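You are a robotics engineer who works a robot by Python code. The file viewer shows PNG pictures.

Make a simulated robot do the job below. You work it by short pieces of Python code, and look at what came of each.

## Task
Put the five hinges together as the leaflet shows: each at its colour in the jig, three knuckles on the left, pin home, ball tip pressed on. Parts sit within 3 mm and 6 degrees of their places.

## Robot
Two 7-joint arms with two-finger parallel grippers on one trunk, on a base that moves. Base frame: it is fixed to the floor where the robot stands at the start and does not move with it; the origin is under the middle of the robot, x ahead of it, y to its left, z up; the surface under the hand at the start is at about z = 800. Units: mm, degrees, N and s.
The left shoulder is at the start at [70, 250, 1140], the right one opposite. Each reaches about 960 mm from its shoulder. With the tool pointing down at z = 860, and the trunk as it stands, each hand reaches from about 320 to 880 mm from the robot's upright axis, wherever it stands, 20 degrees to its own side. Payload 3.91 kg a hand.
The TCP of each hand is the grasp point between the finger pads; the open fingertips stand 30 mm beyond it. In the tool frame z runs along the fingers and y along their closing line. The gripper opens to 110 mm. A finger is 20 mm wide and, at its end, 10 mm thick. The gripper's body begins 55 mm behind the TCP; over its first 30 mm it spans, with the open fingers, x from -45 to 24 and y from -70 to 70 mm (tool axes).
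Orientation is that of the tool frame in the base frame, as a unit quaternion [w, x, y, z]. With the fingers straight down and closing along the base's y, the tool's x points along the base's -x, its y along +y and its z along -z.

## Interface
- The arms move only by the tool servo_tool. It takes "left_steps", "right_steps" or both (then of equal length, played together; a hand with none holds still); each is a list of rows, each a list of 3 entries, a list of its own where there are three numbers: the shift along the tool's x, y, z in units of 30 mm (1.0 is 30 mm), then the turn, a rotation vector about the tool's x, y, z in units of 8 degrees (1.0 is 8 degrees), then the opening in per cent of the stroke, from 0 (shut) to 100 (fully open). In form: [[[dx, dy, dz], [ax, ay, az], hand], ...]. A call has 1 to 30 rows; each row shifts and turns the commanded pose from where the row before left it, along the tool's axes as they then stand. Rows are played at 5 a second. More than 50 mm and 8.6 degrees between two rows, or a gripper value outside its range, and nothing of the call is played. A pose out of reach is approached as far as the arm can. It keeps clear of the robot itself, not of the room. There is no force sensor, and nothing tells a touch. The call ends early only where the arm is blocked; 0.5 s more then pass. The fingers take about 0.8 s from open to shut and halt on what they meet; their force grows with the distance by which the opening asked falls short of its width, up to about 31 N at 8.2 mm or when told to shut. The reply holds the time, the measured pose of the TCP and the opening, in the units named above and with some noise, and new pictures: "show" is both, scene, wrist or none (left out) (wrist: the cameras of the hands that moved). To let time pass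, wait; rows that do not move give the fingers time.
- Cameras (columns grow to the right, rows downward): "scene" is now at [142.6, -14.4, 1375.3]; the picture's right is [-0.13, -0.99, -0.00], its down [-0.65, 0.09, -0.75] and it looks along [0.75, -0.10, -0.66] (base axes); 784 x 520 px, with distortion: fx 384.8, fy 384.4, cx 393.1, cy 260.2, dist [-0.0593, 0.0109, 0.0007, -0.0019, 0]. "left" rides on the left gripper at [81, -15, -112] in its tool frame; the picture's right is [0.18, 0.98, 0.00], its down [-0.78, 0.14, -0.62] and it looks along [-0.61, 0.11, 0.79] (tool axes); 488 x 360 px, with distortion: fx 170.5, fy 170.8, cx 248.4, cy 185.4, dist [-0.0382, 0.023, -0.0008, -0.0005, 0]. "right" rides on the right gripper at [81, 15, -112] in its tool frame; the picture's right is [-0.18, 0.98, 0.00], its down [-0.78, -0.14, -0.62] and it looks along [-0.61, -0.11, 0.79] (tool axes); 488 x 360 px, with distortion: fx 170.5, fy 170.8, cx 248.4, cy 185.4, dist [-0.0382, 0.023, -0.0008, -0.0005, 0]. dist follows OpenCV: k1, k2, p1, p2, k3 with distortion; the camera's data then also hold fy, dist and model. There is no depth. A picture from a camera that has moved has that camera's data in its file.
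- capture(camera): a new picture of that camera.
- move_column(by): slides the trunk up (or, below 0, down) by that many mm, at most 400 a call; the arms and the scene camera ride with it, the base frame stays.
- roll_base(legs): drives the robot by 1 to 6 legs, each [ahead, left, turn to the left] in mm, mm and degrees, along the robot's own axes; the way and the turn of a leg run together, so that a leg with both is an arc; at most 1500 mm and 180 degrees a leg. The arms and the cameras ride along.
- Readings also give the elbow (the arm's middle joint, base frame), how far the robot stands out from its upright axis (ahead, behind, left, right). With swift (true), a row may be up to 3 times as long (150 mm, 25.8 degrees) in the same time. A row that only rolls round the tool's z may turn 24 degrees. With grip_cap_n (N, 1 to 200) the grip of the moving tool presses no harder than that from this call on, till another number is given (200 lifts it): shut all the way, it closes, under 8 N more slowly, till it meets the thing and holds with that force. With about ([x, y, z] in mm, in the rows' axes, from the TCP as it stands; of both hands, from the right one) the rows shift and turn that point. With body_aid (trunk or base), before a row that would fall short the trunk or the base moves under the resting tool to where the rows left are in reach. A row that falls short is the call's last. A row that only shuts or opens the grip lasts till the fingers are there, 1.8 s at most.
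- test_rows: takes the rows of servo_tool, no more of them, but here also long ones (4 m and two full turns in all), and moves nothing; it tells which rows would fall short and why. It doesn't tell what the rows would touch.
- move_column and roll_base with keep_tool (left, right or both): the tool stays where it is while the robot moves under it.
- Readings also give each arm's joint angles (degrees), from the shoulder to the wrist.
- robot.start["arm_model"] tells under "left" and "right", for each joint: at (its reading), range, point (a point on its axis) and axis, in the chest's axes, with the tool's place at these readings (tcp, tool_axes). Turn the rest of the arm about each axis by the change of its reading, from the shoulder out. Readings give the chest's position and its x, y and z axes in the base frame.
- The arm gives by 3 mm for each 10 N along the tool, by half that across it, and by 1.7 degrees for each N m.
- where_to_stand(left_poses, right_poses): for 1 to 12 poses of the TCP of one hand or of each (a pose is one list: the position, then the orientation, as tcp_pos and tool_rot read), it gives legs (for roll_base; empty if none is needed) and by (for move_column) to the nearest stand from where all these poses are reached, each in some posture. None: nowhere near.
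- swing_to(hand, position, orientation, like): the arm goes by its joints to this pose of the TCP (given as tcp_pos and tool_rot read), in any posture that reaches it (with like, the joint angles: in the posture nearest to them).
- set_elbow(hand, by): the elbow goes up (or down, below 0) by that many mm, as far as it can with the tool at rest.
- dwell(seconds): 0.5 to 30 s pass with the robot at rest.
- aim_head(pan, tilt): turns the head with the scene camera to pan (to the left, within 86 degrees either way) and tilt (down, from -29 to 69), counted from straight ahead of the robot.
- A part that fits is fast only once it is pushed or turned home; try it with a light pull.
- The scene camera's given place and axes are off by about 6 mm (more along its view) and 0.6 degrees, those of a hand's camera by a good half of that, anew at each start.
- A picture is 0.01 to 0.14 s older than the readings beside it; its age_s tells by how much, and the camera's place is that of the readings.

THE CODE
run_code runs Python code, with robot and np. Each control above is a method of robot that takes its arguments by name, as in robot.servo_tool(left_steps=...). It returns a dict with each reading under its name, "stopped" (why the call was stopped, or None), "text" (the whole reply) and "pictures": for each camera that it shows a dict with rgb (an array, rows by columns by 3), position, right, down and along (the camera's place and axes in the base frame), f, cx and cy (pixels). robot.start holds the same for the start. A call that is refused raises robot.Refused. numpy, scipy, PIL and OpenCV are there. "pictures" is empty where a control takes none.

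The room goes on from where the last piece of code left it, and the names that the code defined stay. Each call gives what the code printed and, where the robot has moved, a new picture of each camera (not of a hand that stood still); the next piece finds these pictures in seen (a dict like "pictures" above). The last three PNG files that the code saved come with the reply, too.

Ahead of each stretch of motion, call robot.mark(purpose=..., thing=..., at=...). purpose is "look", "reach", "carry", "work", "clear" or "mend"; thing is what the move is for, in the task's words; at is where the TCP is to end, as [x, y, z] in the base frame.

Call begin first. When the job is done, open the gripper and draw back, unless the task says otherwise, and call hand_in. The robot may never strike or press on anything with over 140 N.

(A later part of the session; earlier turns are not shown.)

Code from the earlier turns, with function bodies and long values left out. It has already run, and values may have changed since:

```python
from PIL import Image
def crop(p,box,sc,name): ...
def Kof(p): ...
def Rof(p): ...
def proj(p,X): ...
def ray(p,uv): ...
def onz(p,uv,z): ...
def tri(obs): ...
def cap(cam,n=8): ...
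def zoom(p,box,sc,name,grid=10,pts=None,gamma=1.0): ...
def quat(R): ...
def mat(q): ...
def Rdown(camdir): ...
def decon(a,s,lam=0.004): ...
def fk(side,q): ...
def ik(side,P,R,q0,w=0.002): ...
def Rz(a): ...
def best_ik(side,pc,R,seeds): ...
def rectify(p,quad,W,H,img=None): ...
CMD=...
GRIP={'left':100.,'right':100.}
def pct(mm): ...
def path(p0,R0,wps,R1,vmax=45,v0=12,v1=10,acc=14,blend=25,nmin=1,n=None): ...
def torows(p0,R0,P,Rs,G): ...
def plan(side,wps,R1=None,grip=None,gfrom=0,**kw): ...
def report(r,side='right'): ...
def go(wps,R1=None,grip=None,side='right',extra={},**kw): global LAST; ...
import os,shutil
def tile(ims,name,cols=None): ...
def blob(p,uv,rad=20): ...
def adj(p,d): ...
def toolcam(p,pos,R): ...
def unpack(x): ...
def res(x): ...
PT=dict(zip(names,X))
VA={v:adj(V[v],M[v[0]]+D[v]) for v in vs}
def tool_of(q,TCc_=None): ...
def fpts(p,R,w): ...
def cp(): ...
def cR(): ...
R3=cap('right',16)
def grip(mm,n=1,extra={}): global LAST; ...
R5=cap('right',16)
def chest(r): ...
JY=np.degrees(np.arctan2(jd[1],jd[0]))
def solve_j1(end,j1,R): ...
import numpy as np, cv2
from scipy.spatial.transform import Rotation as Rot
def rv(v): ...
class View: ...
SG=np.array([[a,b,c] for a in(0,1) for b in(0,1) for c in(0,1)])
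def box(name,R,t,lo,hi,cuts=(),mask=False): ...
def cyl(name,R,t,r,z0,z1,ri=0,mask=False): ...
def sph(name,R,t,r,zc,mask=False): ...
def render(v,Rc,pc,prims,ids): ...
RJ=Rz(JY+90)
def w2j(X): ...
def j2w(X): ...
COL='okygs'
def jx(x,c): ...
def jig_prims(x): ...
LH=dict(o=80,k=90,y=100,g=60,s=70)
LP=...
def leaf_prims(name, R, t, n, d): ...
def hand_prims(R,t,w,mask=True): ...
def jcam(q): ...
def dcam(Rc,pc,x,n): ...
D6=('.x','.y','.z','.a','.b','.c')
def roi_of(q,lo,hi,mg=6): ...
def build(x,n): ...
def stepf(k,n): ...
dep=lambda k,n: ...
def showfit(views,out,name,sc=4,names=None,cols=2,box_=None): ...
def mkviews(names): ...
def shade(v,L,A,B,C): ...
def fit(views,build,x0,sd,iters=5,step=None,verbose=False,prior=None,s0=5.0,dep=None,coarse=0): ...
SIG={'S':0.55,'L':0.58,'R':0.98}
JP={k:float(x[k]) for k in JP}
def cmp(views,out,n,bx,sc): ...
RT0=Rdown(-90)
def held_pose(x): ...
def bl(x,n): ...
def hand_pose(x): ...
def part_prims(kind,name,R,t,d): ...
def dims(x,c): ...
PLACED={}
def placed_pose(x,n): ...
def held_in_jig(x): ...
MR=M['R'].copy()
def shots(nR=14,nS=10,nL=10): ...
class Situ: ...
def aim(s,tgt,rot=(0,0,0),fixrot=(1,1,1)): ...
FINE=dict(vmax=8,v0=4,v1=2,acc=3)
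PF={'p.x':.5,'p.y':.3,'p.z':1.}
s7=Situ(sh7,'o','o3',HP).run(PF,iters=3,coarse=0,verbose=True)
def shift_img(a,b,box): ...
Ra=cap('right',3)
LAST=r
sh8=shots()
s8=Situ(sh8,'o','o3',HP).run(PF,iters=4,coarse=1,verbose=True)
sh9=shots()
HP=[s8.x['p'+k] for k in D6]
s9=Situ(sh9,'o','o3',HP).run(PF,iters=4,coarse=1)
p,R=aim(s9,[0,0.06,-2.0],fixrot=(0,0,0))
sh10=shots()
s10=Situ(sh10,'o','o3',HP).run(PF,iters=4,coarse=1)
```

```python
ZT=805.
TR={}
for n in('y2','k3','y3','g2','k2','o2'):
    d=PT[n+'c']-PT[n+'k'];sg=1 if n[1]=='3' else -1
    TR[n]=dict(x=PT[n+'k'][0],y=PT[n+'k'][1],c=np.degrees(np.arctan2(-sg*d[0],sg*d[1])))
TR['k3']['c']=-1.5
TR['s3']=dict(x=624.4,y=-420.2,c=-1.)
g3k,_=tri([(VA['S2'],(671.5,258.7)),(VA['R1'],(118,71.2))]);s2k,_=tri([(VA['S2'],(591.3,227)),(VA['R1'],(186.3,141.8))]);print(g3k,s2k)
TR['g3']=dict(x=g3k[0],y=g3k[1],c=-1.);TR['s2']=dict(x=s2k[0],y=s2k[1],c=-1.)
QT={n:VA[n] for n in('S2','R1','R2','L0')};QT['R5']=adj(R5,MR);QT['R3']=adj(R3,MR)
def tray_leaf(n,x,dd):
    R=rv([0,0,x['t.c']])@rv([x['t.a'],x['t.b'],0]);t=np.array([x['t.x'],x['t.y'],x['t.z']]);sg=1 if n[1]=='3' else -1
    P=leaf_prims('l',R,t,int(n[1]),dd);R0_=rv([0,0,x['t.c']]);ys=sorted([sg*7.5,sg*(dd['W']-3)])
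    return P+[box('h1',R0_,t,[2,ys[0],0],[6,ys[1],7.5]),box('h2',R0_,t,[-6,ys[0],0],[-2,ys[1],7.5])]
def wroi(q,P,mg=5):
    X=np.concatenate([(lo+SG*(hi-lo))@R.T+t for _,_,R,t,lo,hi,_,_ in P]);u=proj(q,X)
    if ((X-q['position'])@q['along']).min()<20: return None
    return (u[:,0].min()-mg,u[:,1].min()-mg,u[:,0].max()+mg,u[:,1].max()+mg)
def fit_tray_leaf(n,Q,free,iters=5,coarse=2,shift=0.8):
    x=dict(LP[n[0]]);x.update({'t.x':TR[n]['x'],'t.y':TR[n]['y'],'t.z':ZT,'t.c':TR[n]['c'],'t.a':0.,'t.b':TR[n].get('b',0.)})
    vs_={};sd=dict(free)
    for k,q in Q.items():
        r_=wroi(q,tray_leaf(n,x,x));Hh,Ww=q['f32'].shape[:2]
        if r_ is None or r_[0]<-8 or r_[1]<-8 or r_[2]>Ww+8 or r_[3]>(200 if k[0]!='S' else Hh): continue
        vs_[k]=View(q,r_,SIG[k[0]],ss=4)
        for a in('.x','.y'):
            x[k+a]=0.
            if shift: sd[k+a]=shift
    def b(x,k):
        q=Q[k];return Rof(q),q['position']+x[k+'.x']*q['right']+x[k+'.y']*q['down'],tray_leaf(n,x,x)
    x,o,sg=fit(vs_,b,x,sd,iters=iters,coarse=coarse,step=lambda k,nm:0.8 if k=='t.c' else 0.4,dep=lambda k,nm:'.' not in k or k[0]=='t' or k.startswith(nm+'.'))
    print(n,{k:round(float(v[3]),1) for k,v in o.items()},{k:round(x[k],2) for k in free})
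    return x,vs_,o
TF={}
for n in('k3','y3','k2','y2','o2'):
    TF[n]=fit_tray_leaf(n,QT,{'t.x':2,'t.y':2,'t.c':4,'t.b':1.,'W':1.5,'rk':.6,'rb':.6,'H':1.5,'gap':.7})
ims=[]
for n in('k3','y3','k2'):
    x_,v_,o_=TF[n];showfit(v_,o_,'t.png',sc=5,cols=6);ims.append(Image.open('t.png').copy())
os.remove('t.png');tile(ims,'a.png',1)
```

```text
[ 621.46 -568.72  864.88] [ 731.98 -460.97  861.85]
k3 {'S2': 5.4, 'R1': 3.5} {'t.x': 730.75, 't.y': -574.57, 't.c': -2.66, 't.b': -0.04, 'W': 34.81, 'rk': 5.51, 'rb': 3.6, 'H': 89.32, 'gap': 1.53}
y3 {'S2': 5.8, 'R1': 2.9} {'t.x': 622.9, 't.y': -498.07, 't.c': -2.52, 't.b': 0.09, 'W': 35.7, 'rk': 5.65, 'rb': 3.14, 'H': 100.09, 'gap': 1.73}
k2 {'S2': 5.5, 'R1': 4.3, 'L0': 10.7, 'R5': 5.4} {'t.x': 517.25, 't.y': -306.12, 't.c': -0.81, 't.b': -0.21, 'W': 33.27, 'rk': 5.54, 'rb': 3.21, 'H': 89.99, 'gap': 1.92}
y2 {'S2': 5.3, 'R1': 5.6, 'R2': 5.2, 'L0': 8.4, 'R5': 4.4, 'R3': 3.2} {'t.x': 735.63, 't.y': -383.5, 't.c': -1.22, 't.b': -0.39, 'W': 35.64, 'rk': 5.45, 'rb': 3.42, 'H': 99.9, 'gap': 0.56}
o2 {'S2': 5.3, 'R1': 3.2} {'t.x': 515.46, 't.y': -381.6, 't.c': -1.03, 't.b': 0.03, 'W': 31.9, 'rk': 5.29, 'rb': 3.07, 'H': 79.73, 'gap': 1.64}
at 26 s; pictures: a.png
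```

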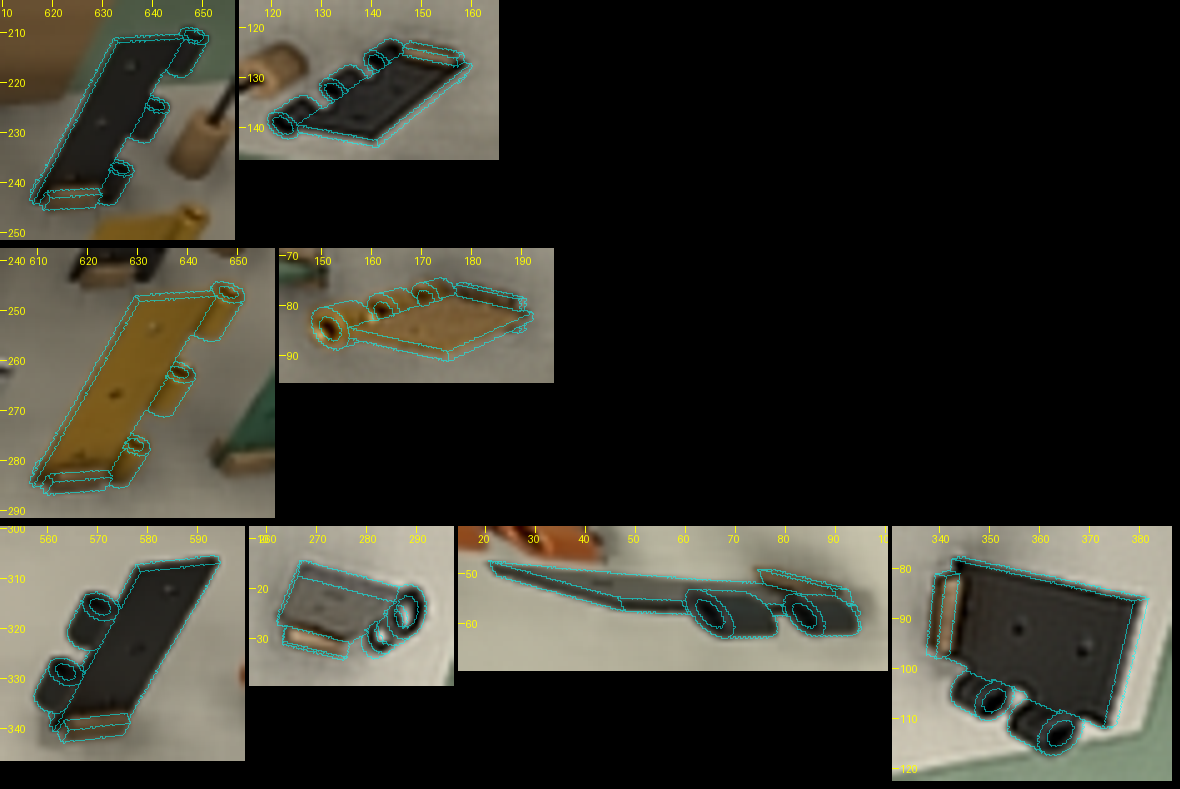

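```python
for c in COL:
    LP[c].update(W=0.2*LH[c]+15.9,rk=5.45,rb=3.25,gap=1.4)
    W=0.2*LH[c]+16;JP['s'+c]=W+.6;JP['e'+c]=W+4.2;JP['b'+c]=W+16.2
for n,(x_,_,_) in TF.items(): TR[n].update(x=x_['t.x'],y=x_['t.y'])
for n in TR: TR[n]['c']=-1.3
PLACED['o3']=[0,0.3,0,0,0,0]
def go(wps,R1=None,grip=None,side='right',extra={},pre=[],test=True,**kw):
    global LAST
    rows,c,g=plan(side,wps,R1,grip,**kw);rows=list(pre)+rows
    if len(rows)>30: raise RuntimeError('too many rows %d'%len(rows))
    if test and len(rows)>6:
        t=robot.test_rows(**{side+'_steps':rows})['text']
        if 'every row is in reach' not in t: raise RuntimeError(t)
    r=robot.servo_tool(**{side+'_steps':rows},**extra)
    CMD[side]=c;GRIP[side]=g;LAST=r;report(r,side)
    if r['stopped']: print(r['text'])
    return r
def leaf_grasp(n):
    d=TR[n];sg=1 if n[1]=='3' else -1
    return np.array([d['x'],d['y'],ZT+LH[n[0]]+2])+Rz(d['c'])@[0,sg*21,0]
RTRAY=Rdown(-91.3)
robot.mark(purpose='clear',thing='orange three-knuckle leaf',at=(cp()+[0,0,45]).round(1).tolist())
grip(20)
go([cp()+[0,0,45]],vmax=25,v0=8,v1=20,acc=10)
g=leaf_grasp('k3')
robot.mark(purpose='reach',thing='black three-knuckle leaf',at=g.round(1).tolist())
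go([cp()+[10,-60,40],g+[-20,60,90],g+[0,0,38]],RTRAY,grip=26,blend=50,vmax=48,v0=20)
Rh=cap('right',12);Sx=cap('scene',8);Lx=cap('left',8)
def tray_look(n,Rh,show=True):
    q=adj(Rh,MR);x_,v_,o_=fit_tray_leaf(n,{'R':q},{'t.x':4,'t.y':4,'t.c':1.5,'t.b':.7,'t.z':1.},iters=6,coarse=3,shift=0)
    p,R=tool_of(q);sg=1 if n[1]=='3' else -1;Rl=rv([0,0,x_['t.c']])@rv([0,x_['t.b'],0])
    gp=np.array([x_['t.x'],x_['t.y'],x_['t.z']])+Rl@[0,sg*21,LH[n[0]]-12]+[0,0,14]
    print('hand-cmd',p-cp(),'move',gp-p,'yaw hand',np.degrees(np.arctan2(R[1,0],R[0,0]))+90)
    if show: showfit(v_,o_,'t.png',sc=8)
    return cp()+gp-p
tg=tray_look('k3',Rh)
tile([Image.open('t.png').copy(),zoom(Sx,(295,280,365,345),8,None),zoom(Lx,(235,55,285,115),8,None)],'a.png');os.remove('t.png')
```

```text
t=26.4 right cmd [589.91 106.28 898.61] read-cmd [-0.01  0.42  0.49] rot [-0.03 -0.1  -0.01] w=20.1 elbow [591.1, -263.7, 1062.5] chest z 1141.0 q [76.5, 31.7, -81.1, 107.2, 79.1, -95.2, 4.8] stopped=None
t=27.4 right cmd [589.91 106.28 943.61] read-cmd [ 0.59 -0.48  0.09] rot [-0.03 -0.1  -0.01] w=20.1 elbow [596.7, -264.0, 1085.5] chest z 1141.6 q [80.3, 31.8, -79.2, 107.8, 83.4, -98.1, 5.5] stopped=None
t=31.9 right cmd [ 731.23 -553.58  935.  ] read-cmd [-0.23 -1.02 -1.9 ] rot [ 0.24  0.08 -0.16] w=26.3 elbow [356.7, -573.2, 1140.7] chest z 1138.3 q [67.7, 90.8, -70.1, 76.1, 91.0, -87.7, -83.0] stopped=None
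k3 {'R': 5.4} {'t.x': 731.67, 't.y': -574.05, 't.c': -1.08, 't.b': -0.17, 't.z': 806.08}
hand-cmd [ 0.63 -1.09 -1.24] move [ -0.03   1.62 -35.68] yaw hand -1.400023420160693
at 32 s; pictures: scene, right, a.png
```

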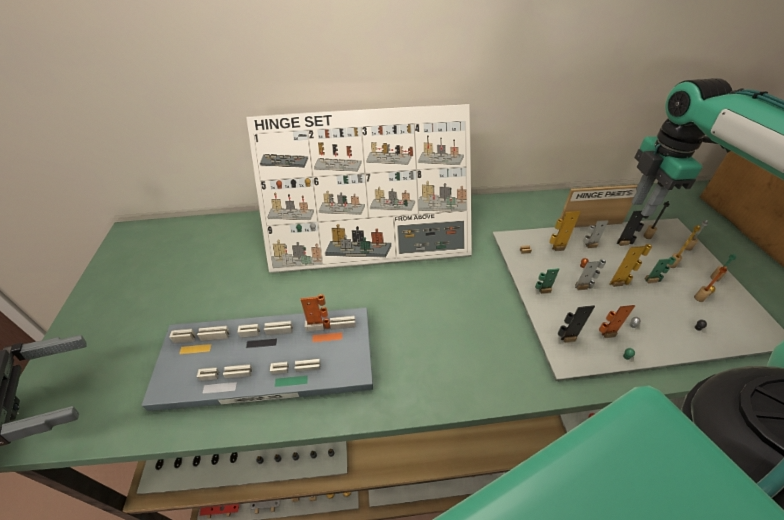

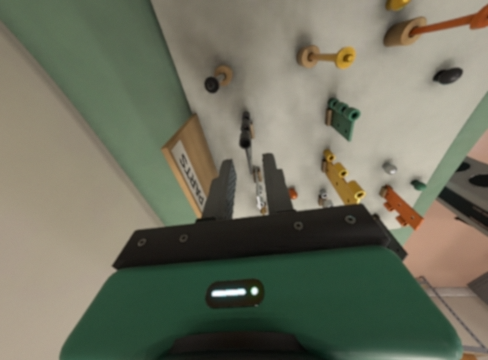

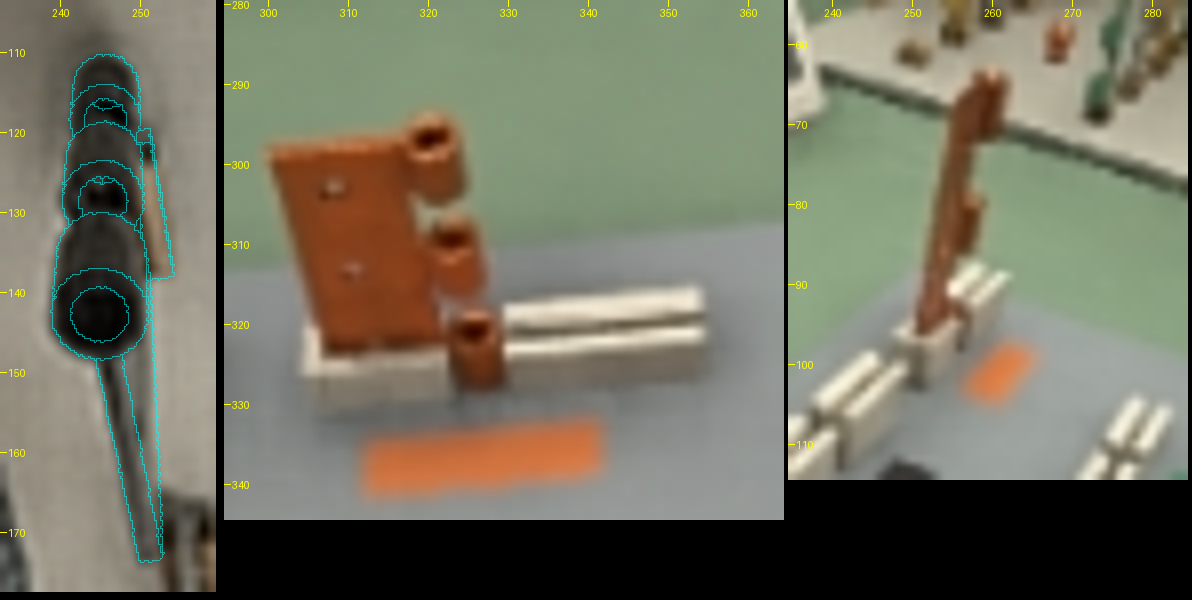

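```python
S_k3=Rh
OFF=np.array([0.,-2.0,0.5])   # true hand minus command, jig frame
RJIG=RJ@rv([0.1,0,-0.1])@RT0
print(np.degrees(Rot.from_matrix(sh10['cmd'][1]@Rdown(JY).T).as_rotvec()))
RJIG=sh10['cmd'][1].copy()
def jig_cmd(c,d): return j2w(np.array([jx(JP,c),JP['y'+c],0])+d-OFF)
go([tg],vmax=14,v0=8,v1=4,acc=5)
Rg=cap('right',4)
grip(0)
hov=jig_cmd('k',[0,21,92+23])
robot.mark(purpose='carry',thing='black three-knuckle leaf',at=jig_cmd('k',[0,21,92]).round(1).tolist())
a=cp()
go([a+[0,0,40]],vmax=20,v0=6,v1=20,acc=8)
go([a+[-5,10,125],np.r_[hov[:2],1025],hov],RJIG,blend=[60,45],vmax=48,v0=25,v1=6,acc=12)
sh=shots()
s=Situ(sh,'k','k3',[21,-0.3,92,0.15,-0.3,0.1])
PF0={'p.x':1.5,'p.y':.5,'p.z':1.5,'p.b':.4}
s.run(PF0,iters=5,coarse=2);s.show(Hh=600)
```

```text
[-0.38 -0.14  0.56]
t=33.2 right cmd [ 731.2  -551.96  899.32] read-cmd [ 0.2  -1.24 -1.42] rot [ 0.24  0.08 -0.16] w=26.3 elbow [362.2, -566.5, 1138.3] chest z 1138.3 q [64.5, 90.4, -72.3, 76.0, 92.3, -82.4, -82.9] stopped=None
t=33.8 right cmd [ 731.2  -551.96  899.32] read-cmd [ 0.5  -0.24 -0.52] rot [ 0.32 -0.   -0.16] w=2.2 elbow [362.2, -566.5, 1138.3] chest z 1138.3 q [64.6, 90.4, -72.3, 76.1, 92.3, -82.4, -82.8] stopped=None
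t=34.9 right cmd [ 731.2  -551.96  939.32] read-cmd [-1.2   0.96  0.88] rot [ 0.33  0.16 -0.16] w=2.0 elbow [357.4, -573.8, 1140.0] chest z 1138.3 q [67.0, 91.0, -68.6, 76.9, 91.0, -88.5, -82.4] stopped=None
t=40.5 right cmd [592.48 216.58 934.  ] read-cmd [0.32 0.02 2.1 ] rot [-0.11  0.14 -0.17] w=2.0 elbow [602.6, -153.3, 1106.6] chest z 1138.8 q [84.9, 16.3, -85.0, 91.6, 85.1, -94.0, 5.6] stopped=None
rms {'R': 3.6, 'S': 4.5, 'L': 7.9} hand [ 42.16  26.66 115.3   -0.45   0.18   0.54] hand-cmd [ 1.29 -1.37  0.8 ]
 held in tool [21.91 -0.3  91.27  0.15  0.23  0.1 ]  -> from axis [ 1.68 -1.3  24.3 ] rot [-0.68  0.03  0.44]
at 41 s; pictures: scene, right, a.png
```

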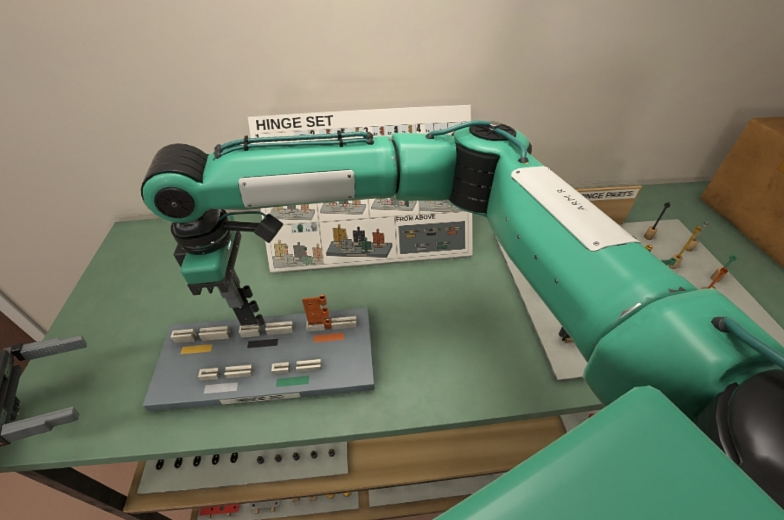

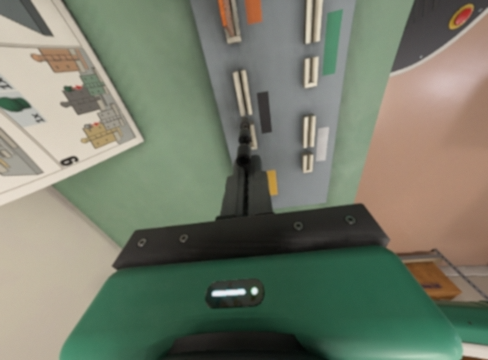

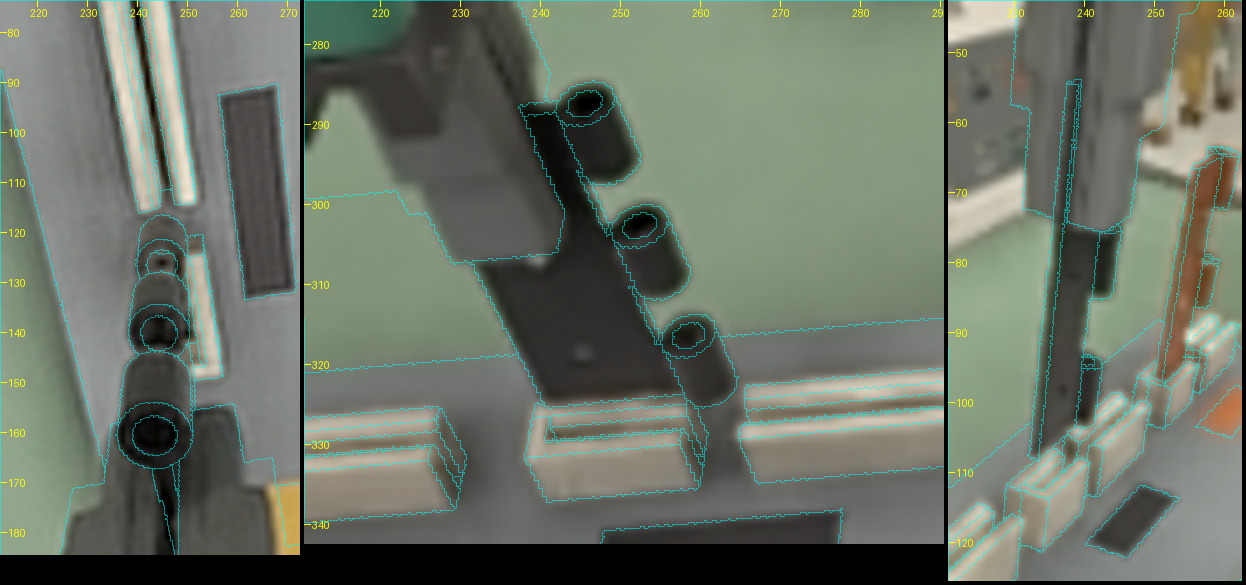

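```python
def hp_of(s): return [s.x['p'+k] for k in D6]
def step_to(s,tgt,fixrot=(0,0,0),rot=(0,0,0),free=None,show=True,Hh=450,kw=FINE,iters=4,use=None,**k2):
    p,R=aim(s,tgt,rot=rot,fixrot=fixrot);go([p],R,nmin=2,**kw)
    s2=Situ(shots(),s.c,s.held,hp_of(s),use=use or ''.join(s.views),**k2).run(free or PF,iters=iters,coarse=1)
    if show: s2.show(Hh=Hh)
    return s2
s=step_to(s,[0,0,17.8],fixrot=(0.7,0,1))
```

```text
t=41.4 right cmd [590.99 217.16 927.69] read-cmd [-0.09 -0.16  0.71] rot [-0.18  0.07 -0.05] w=2.0 elbow [601.4, -154.8, 1102.9] chest z 1138.8 q [84.2, 16.5, -85.2, 91.9, 84.3, -93.2, 6.3] stopped=None
rms {'R': 3.6, 'S': 4.5, 'L': 7.5} hand [ 40.2   26.96 108.15  -0.15   0.12   0.09] hand-cmd [ 0.83 -1.61 -0.04]
 held in tool [21.94 -0.43 91.56  0.15  0.23  0.1 ]  -> from axis [-0.23 -0.55 16.73] rot [-0.38 -0.03 -0.01]
at 41 s; pictures: scene, right, a.png
```

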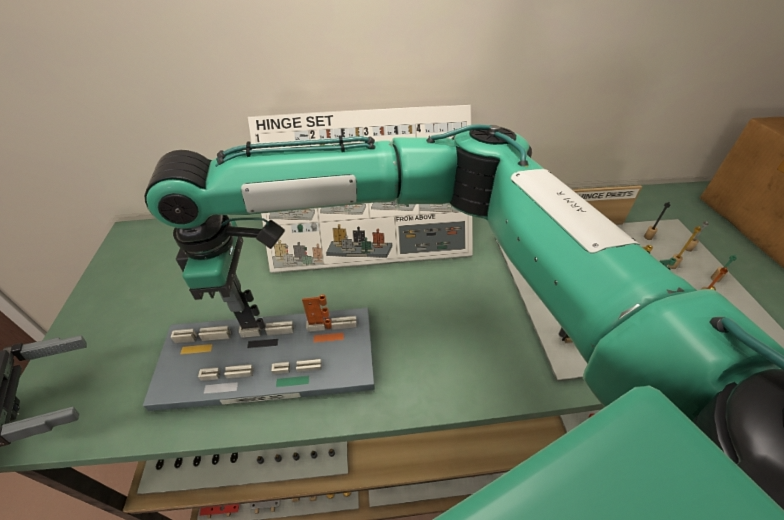

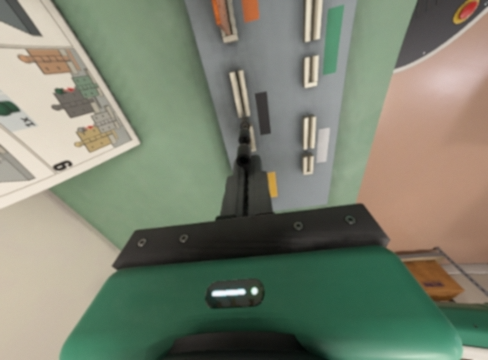

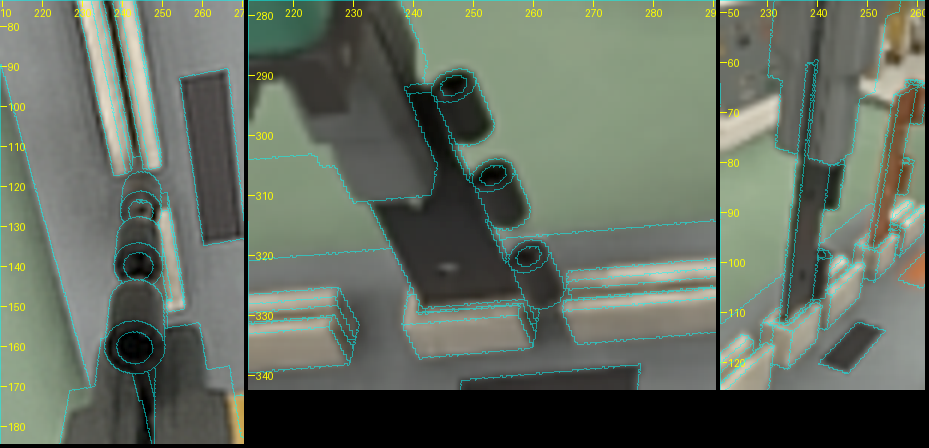

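```python
SLOW=dict(vmax=2,v0=1.2,v1=1.5,acc=1)
s=step_to(s,[0,-0.25,11],kw=SLOW,show=False)
if s.err[2]<12.5:
    s=step_to(s,[0,0.1,-1.5],kw=dict(vmax=4,v0=3,v1=1.5,acc=1))
else: s.show()
```

```text
t=42.4 right cmd [591.23 217.45 921.96] read-cmd [-0.03 -0.45  1.14] rot [-0.18  0.07 -0.05] w=2.0 elbow [600.5, -157.3, 1099.0] chest z 1138.8 q [83.7, 16.5, -85.5, 92.0, 83.8, -92.8, 6.3] stopped=None
rms {'R': 3.8, 'S': 4.5, 'L': 7.5} hand [ 39.99  26.78 102.41  -0.03   0.08   0.01] hand-cmd [ 0.39 -2.09 -0.05]
 held in tool [21.81 -0.5  91.26  0.15  0.23  0.1 ]  -> from axis [-0.34 -0.42 11.25] rot [-0.27 -0.07 -0.09]
t=43.7 right cmd [591.58 217.96 909.21] read-cmd [0.42 0.64 2.29] rot [-0.18  0.07 -0.05] w=2.0 elbow [598.6, -158.3, 1093.1] chest z 1139.0 q [82.8, 16.4, -86.0, 91.6, 82.9, -92.1, 6.0] stopped=None
rms {'R': 3.9, 'S': 4.4, 'L': 6.8} hand [40.31 27.27 90.89  0.03  0.25  0.02] hand-cmd [ 0.37 -2.12  1.18]
 held in tool [21.61 -0.56 91.57  0.15  0.23  0.1 ]  -> from axis [-0.23  0.38 -0.6 ] rot [-0.2   0.1  -0.08]
at 44 s; pictures: scene, right, a.png
```

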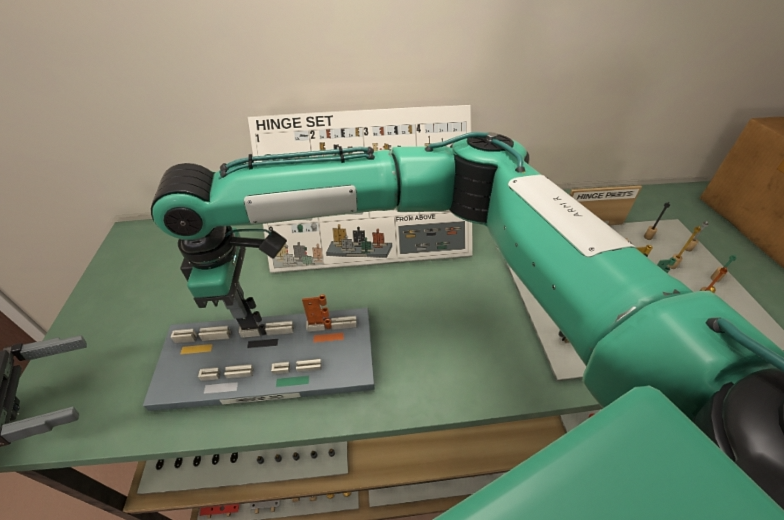

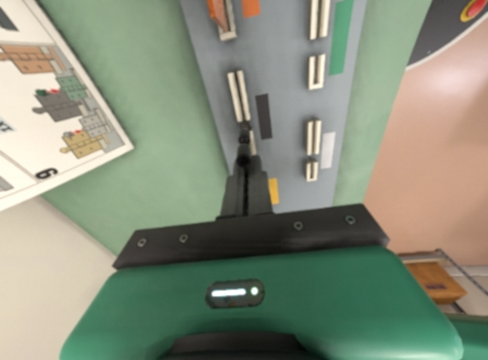

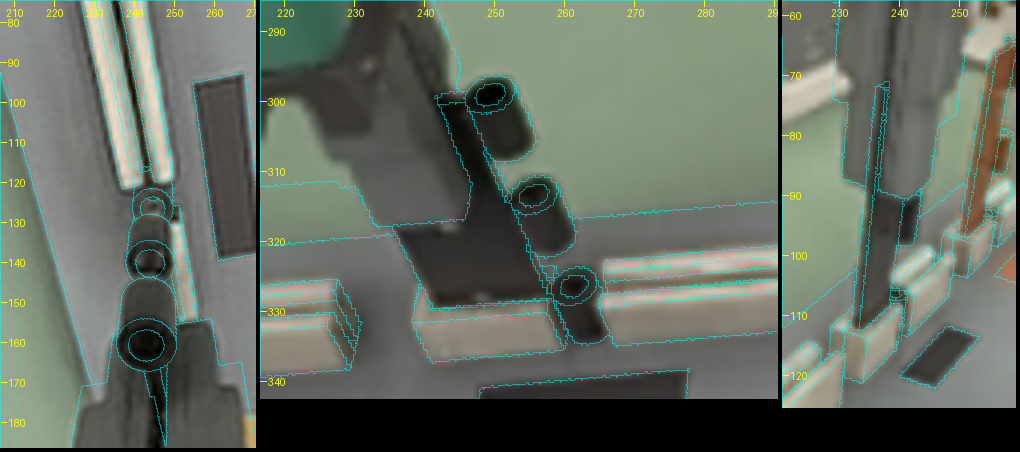

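```python
PLACED['k3']=[-0.1,0.3,0,0,0,0];RJIG=cR();OFF=np.array([0.6,-1.9,0.3])
def release(what,mm=20):
    robot.mark(purpose='clear',thing=what,at=cp().round(1).tolist());grip(mm)
def to_tray(what,g,hov,grip_mm,R=None,zt=985):
    robot.mark(purpose='reach',thing=what,at=np.round(g,1).tolist());a=cp()
    w=[np.r_[a[:2],max(zt,a[2]+60)]]
    if g[0]>690 and g[1]>-450: w.append([675,-240,zt])
    go(w+[np.r_[hov[:2],max(zt,hov[2]+40)],hov],RTRAY if R is None else R,grip=grip_mm,gfrom=4,blend=[35]+[60]*(len(w)-1)+[35],vmax=48,v0=10,v1=8,acc=14)
release('black three-knuckle leaf')
g=leaf_grasp('y3');to_tray('gold three-knuckle leaf',g,g+[0,0,38],26)
Rh=cap('right',12);S_y3=Rh
tg=tray_look('y3',Rh)
def jig_shots(): return {'S':cap('scene',10),'L':cap('left',10)}
def check_jig(c,free,sh_=None,name='b.png',Hh=450,iters=5,zr=None):
    sh_=dict(sh_ or jig_shots());sh_.update(R=Rh,cmd=(cp(),cR()),w=26)
    s=Situ(sh_,c,None,use='SL',zt=LH[c]+25)
    for k in D6: s.sd.pop('H'+k)
    s.run(free,iters=iters,coarse=1)
    if name: s.show(name,Hh=Hh,zr=zr or(0,LH[c]+22))
    return s
shj=jig_shots()
for c in'ok':
    sj=check_jig(c,{c+'3.y':.5,c+'3.b':2.,c+'3.x':.3,c+'3.c':1.},shj,name=c+'.png')
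    PLACED[c+'3']=[sj.x[c+'3'+k] for k in D6]
tile([Image.open(n).copy() for n in('t.png','o.png','k.png')],'a.png');[os.remove(n) for n in('t.png','o.png','k.png')]
```

```text
t=44.4 right cmd [591.58 217.96 909.21] read-cmd [-0.08 -0.16  0.19] rot [-0.26  0.15 -0.05] w=19.8 elbow [601.9, -153.1, 1089.4] chest z 1138.8 q [82.6, 16.3, -86.1, 91.5, 82.9, -92.0, 6.1] stopped=None
t=49.2 right cmd [ 623.37 -477.07  945.  ] read-cmd [ 0.13  2.27 -0.9 ] rot [ 0. -0.  0.] w=25.9 elbow [270.0, -592.5, 1156.2] chest z 1133.8 q [78.2, 104.0, -81.0, 105.6, 92.0, -86.8, -66.7] stopped=None
y3 {'R': 6.5} {'t.x': 622.59, 't.y': -499.27, 't.c': -1.46, 't.b': -0.01, 't.z': 806.16}
hand-cmd [ 0.53  0.06 -2.32] move [ -0.79  -1.26 -34.52] yaw hand -1.3772115162848735
rms {'S': 5.6, 'L': 9.7} hand [  84.84 -664.89  123.18   -0.07    0.16   -0.34] hand-cmd [ 0.53  0.07 -2.32]
 placed o3 [0.02 0.07 0.   0.   0.15 0.27] sd [0.19 0.16 0.   0.   0.21 0.46]
rms {'S': 4.8, 'L': 8.7} hand [  84.84 -664.89  123.18   -0.07    0.16   -0.34] hand-cmd [ 0.53  0.07 -2.32]
 placed k3 [-0.19  0.19  0.    0.   -0.22 -1.46] sd [0.18 0.12 0.   0.   0.18 0.26]
at 49 s; pictures: scene, right, a.png
```

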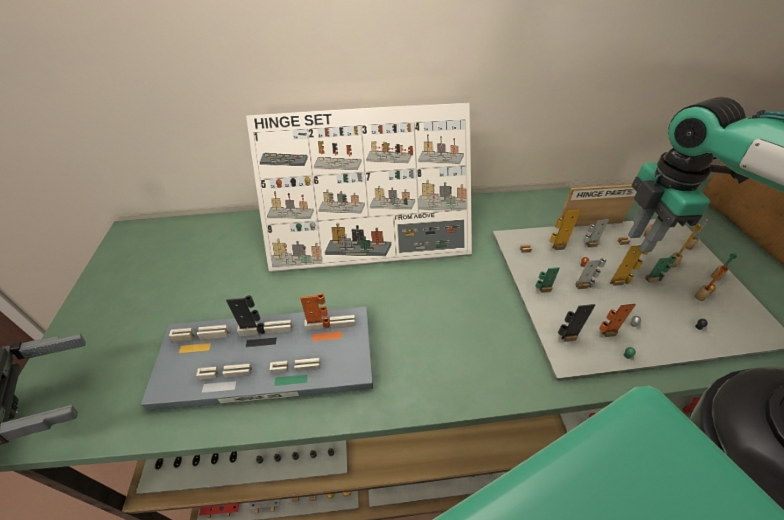

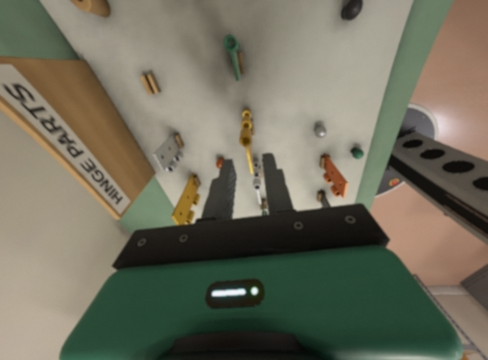

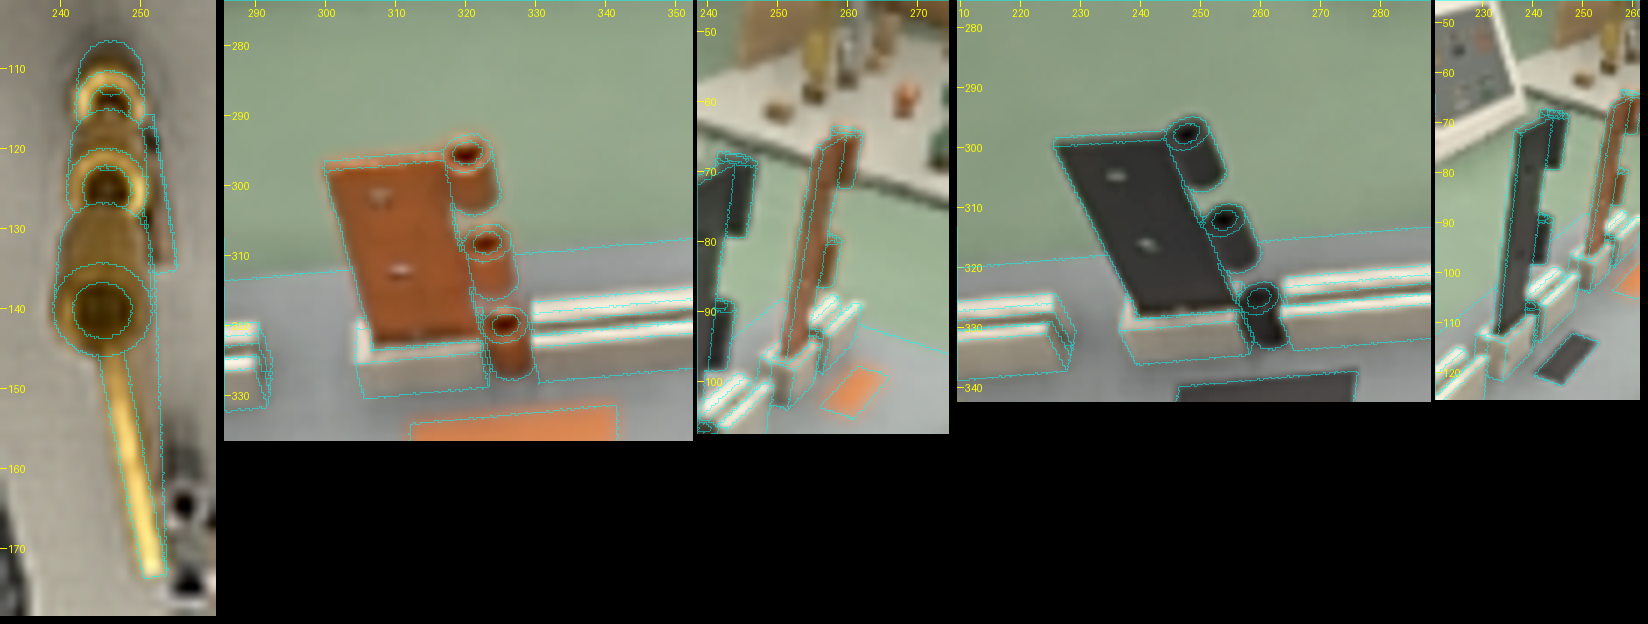

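```python
def carry(what,final,hov,zt,up=45,R=None,via=[]):
    robot.mark(purpose='carry',thing=what,at=np.round(final,1).tolist());a=cp()
    w=[np.r_[a[:2],max(zt,a[2]+up+30)]]+list(via)
    if a[0]>690 and a[1]>-450 and not via: w.append([670,-240,zt])
    w+=[np.r_[hov[:2],max(zt,hov[2]+50)],hov];R=RJIG if R is None else R
    kw=dict(blend=[40]+[60]*(len(w)-3)+[35],vmax=49,v1=6,acc=13)
    rows,_,_=plan('right',w,R,v0=7,**kw)
    if len(rows)>30:
        go([a+[0,0,up]],vmax=25,v0=7,v1=25,acc=9);go(w,R,v0=25,**kw)
    else: go(w,R,v0=7,**kw)
go([tg],vmax=14,v0=8,v1=4,acc=5)
grip(0)
carry('gold three-knuckle leaf',jig_cmd('y',[0,21,102]),jig_cmd('y',[0,21,102+25]),1035)
s=Situ(shots(),'y','y3',[21,-0.4,102,0.15,0,0.1]).run(PF0,iters=5,coarse=2);s.show(Hh=600)
```

```text
t=50.5 right cmd [ 622.58 -478.34  910.48] read-cmd [ 0.92  1.24 -0.08] rot [ 0. -0.  0.] w=25.9 elbow [270.0, -595.9, 1152.5] chest z 1138.6 q [80.2, 103.7, -88.1, 105.2, 90.2, -82.0, -66.9] stopped=None
t=51.6 right cmd [ 622.58 -478.34  910.48] read-cmd [0.62 2.14 0.02] rot [0.08 0.08 0.  ] w=2.3 elbow [270.0, -595.9, 1152.5] chest z 1138.6 q [80.2, 103.7, -88.0, 105.2, 90.4, -82.0, -67.0] stopped=None
t=57.4 right cmd [593.87 326.26 946.2 ] read-cmd [1.13 0.64 0.8 ] rot [-0.18 -0.09  0.11] w=2.3 elbow [572.8, -45.7, 1118.4] chest z 1132.8 q [87.6, 0.3, -85.5, 71.1, 85.9, -93.4, 1.7] stopped=None
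rms {'R': 3.6, 'S': 4.7, 'L': 7.4} hand [ 40.58 136.96 125.53  -0.06  -0.09   0.37] hand-cmd [ 0.31 -0.74 -1.17]
 held in tool [ 21.07  -0.07 103.43   0.15  -0.27   0.1 ]  -> from axis [ 0.27  1.4  22.03] rot [ 0.21 -0.24  0.27]
at 57 s; pictures: scene, right, a.png
```

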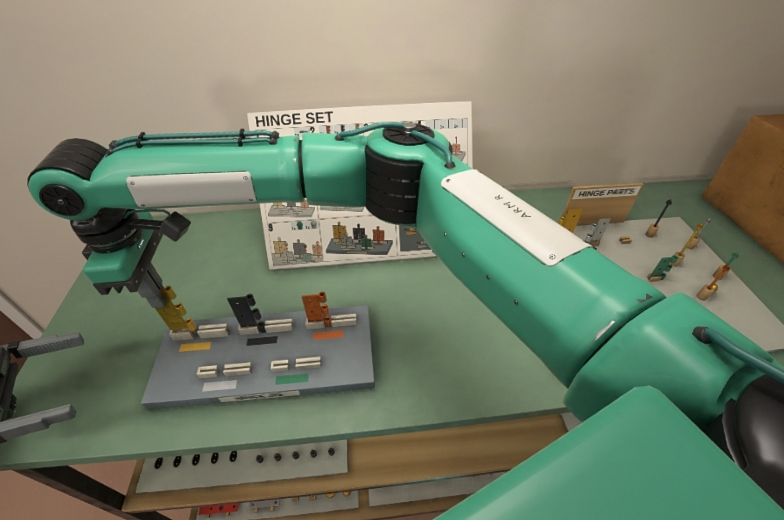

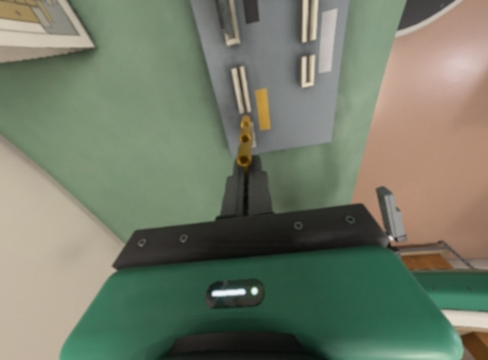

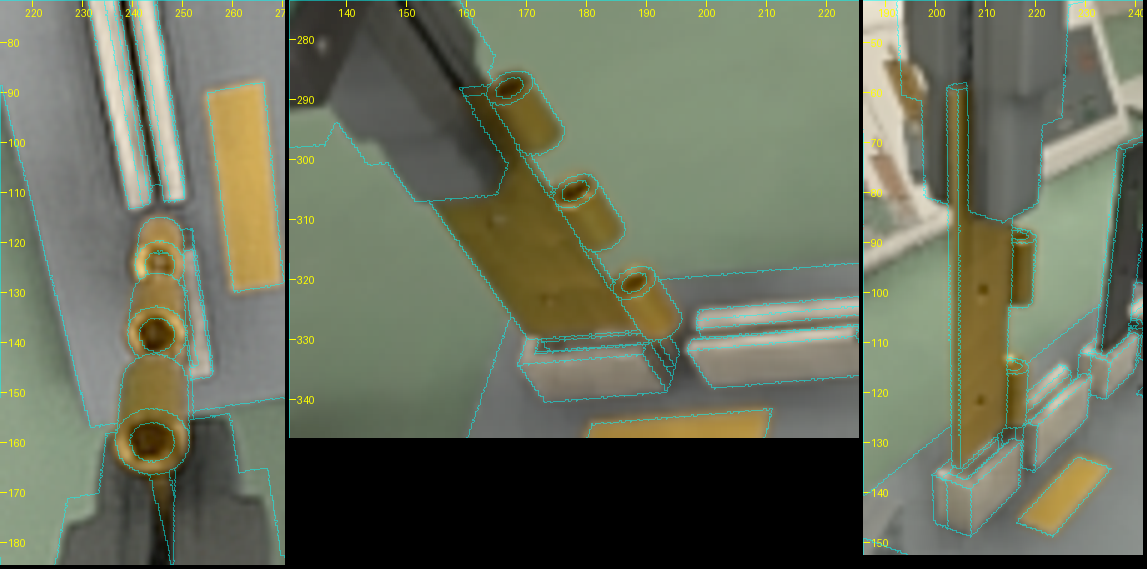

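```python
def seat_left(s):
    h=JP['h'+s.c]
    s=step_to(s,[0,-0.15,h+1.3],fixrot=(0.5,0.5,1),show=False)
    if np.abs(s.err[:2]-[0,-0.15]).max()>0.7: s.show();return s,False
    s=step_to(s,[0,-0.15,h-5],kw=SLOW,show=False)
    if s.err[2]>h-3.5: s.show();return s,False
    s=step_to(s,[0,0.1,-1.5],kw=dict(vmax=4,v0=3,v1=1.5,acc=1));return s,True
s,ok=seat_left(s)
```

```text
t=58.1 right cmd [593.89 324.9  943.85] read-cmd [ 0.61  0.8  -0.85] rot [-0.24 -0.21 -0.26] w=2.3 elbow [578.6, -49.3, 1116.3] chest z 1132.8 q [87.4, 0.6, -85.5, 71.3, 85.7, -93.3, 2.2] stopped=None
rms {'R': 3.6, 'S': 4.8, 'L': 7.2} hand [ 41.28 134.84 123.48  -0.1   -0.03  -0.06] hand-cmd [ 0.95 -1.51 -0.87]
 held in tool [ 20.95  -0.14 103.69   0.15  -0.27   0.1 ]  -> from axis [ 0.78 -0.68 19.72] rot [ 0.17 -0.18 -0.16]
at 58 s; pictures: scene, a.png
```

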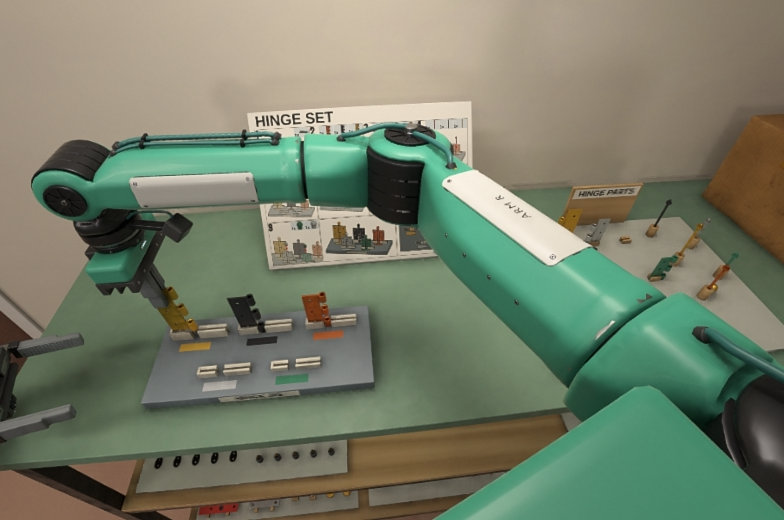

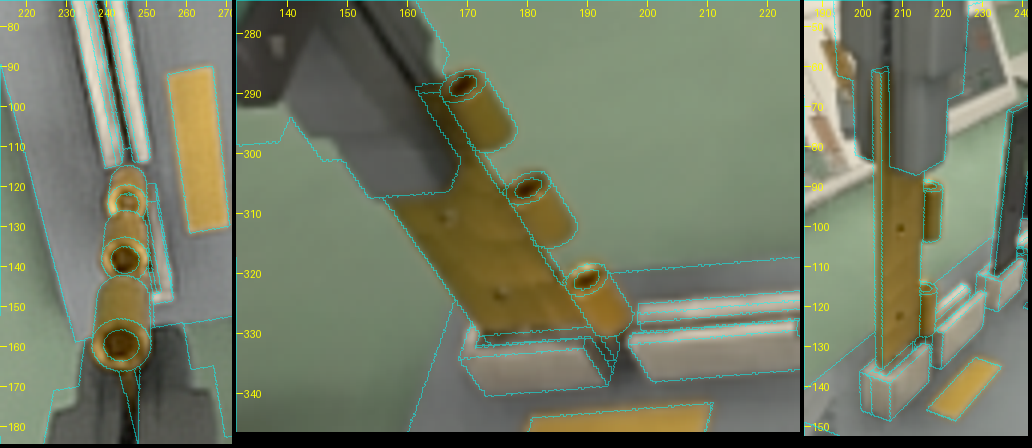

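```python
def rows_to(pts,R=None,grip_=None):
    global LAST
    p0,R0=CMD['right'];R=R0 if R is None else R;g=GRIP['right'] if grip_ is None else pct(grip_)
    r=robot.servo_tool(right_steps=torows(p0,R0,pts,[R]*len(pts),[g]*len(pts)));CMD['right']=(np.array(pts[-1]),R);GRIP['right']=g;LAST=r;report(r)
    if r['stopped']: print(r['text'])
def refit(s,free=None,iters=4,**k): return Situ(shots(),s.c,s.held,hp_of(s),use=''.join(s.views),**k).run(free or PF,iters=iters,coarse=1)
def enter(s,xy,z1,gain=0.8,dz=1.6,**k):
    e=s.err[:2]+gain*(np.array(xy)-s.err[:2]);n=max(2,int(np.ceil((s.err[2]-z1)/dz)))
    zs=[s.err[2]-0.3]+list(np.linspace(s.err[2]-0.3,z1,n+1)[1:])
    rows_to([aim(s,[e[0],e[1],z],fixrot=(0,0,0))[0] for z in zs]);return refit(s,**k)
s=enter(s,[0,-0.15],JP['hy']-5)
if s.err[2]<JP['hy']-3.5: s=step_to(s,[0,0.1,-1.5],kw=dict(vmax=4,v0=3,v1=1.5,acc=1))
else: s.show()
```

```text
t=59.7 right cmd [593.27 325.34 937.54] read-cmd [ 0.33 -0.74 -0.14] rot [ 0.01 -0.13 -0.1 ] w=2.3 elbow [575.3, -53.9, 1112.1] chest z 1132.8 q [86.8, 0.8, -85.7, 71.8, 85.2, -92.8, 2.4] stopped=None
rms {'R': 3.8, 'S': 4.8, 'L': 7.6} hand [ 40.36 134.34 116.59   0.05   0.01  -0.04] hand-cmd [ 0.66 -2.43 -1.45]
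 held in tool [ 21.03  -0.01 103.62   0.15  -0.27   0.1 ]  -> from axis [-0.34 -0.99 12.85] rot [ 0.32 -0.14 -0.14]
t=60.9 right cmd [593.63 326.42 923.19] read-cmd [ 1.17 -1.22  0.21] rot [ 0.01  0.03 -0.1 ] w=2.3 elbow [573.8, -46.6, 1103.4] chest z 1132.9 q [85.7, 0.5, -86.2, 71.0, 84.6, -92.2, 1.8] stopped=None
rms {'R': 3.7, 'S': 5.1, 'L': 7.1} hand [ 41.15 135.37 103.66  -0.11   0.29   0.01] hand-cmd [ 1.11 -2.49 -0.03]
 held in tool [ 21.     0.   104.04   0.15  -0.27   0.1 ]  -> from axis [-0.06 -0.21 -0.44] rot [ 0.16  0.14 -0.09]
at 61 s; pictures: scene, right, a.png
```

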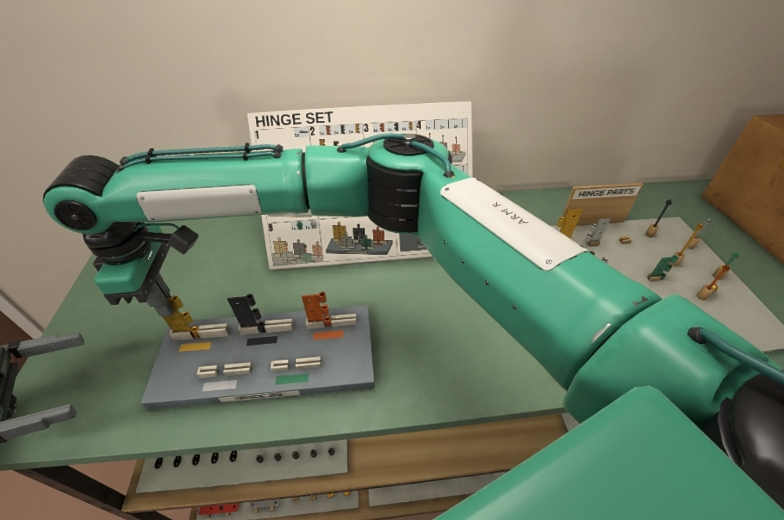

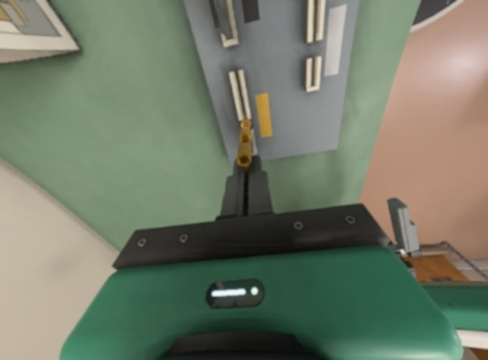

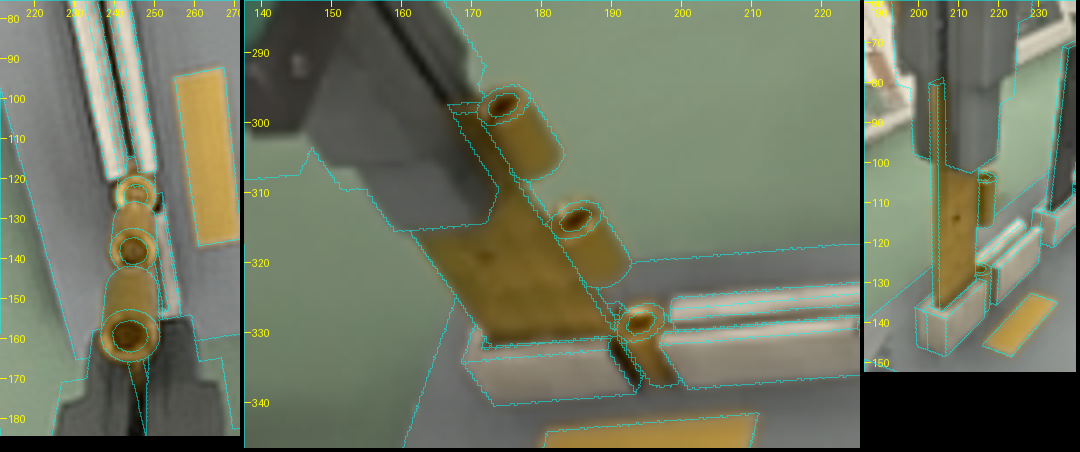

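```python
PLACED['y3']=[0,-0.2,0,0,0,0];RJIG=cR();OFF=np.array([0.6,-2.0,0.])
def settle():
    global LAST
    LAST=robot.dwell(seconds=0.5)
release('gold three-knuckle leaf')
g=leaf_grasp('o2');to_tray('orange two-knuckle leaf',g,g+[0,0,38],26,zt=990)
Rh=cap('right',12);S_o2=Rh
tg=tray_look('o2',Rh)
sj=check_jig('y',{'y3.y':.7,'y3.b':2.,'y3.x':.3,'y3.c':1.},name='y.png');PLACED['y3']=[sj.x['y3'+k] for k in D6]
def merge(names,out='a.png',cols=None):
    ims=[Image.open(n).copy() for n in names];[os.remove(n) for n in names];tile(ims,out,cols)
merge(['t.png','y.png'])
```

```text
t=61.6 right cmd [593.63 326.42 923.19] read-cmd [ 0.37 -1.52  0.01] rot [-0.15  0.19 -0.1 ] w=20.1 elbow [573.8, -46.6, 1103.4] chest z 1132.8 q [85.6, 0.4, -86.2, 70.9, 84.5, -92.1, 1.8] stopped=None
t=66.8 right cmd [ 514.98 -402.6   925.  ] read-cmd [ 1.62 -1.9  -1.2 ] rot [-0.08 -0.08  0.  ] w=26.1 elbow [206.4, -603.1, 1162.8] chest z 1139.8 q [81.2, 113.7, -88.5, 128.8, 88.4, -82.6, -53.2] stopped=None
o2 {'R': 6.3} {'t.x': 515.83, 't.y': -381.84, 't.c': -1.52, 't.b': -0.14, 't.z': 806.16}
hand-cmd [ 1.97 -2.25 -1.43] move [ -1.84   2.02 -35.41] yaw hand -1.258033761762718
rms {'S': 5.7, 'L': 9.0} hand [ -23.39 -594.67  104.07   -0.16    0.15   -0.22] hand-cmd [ 2.01 -2.21 -1.43]
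 placed y3 [-0.08 -0.5   0.    0.   -0.32 -0.75] sd [0.17 0.13 0.   0.   0.14 0.23]
at 67 s; pictures: scene, right, a.png
```

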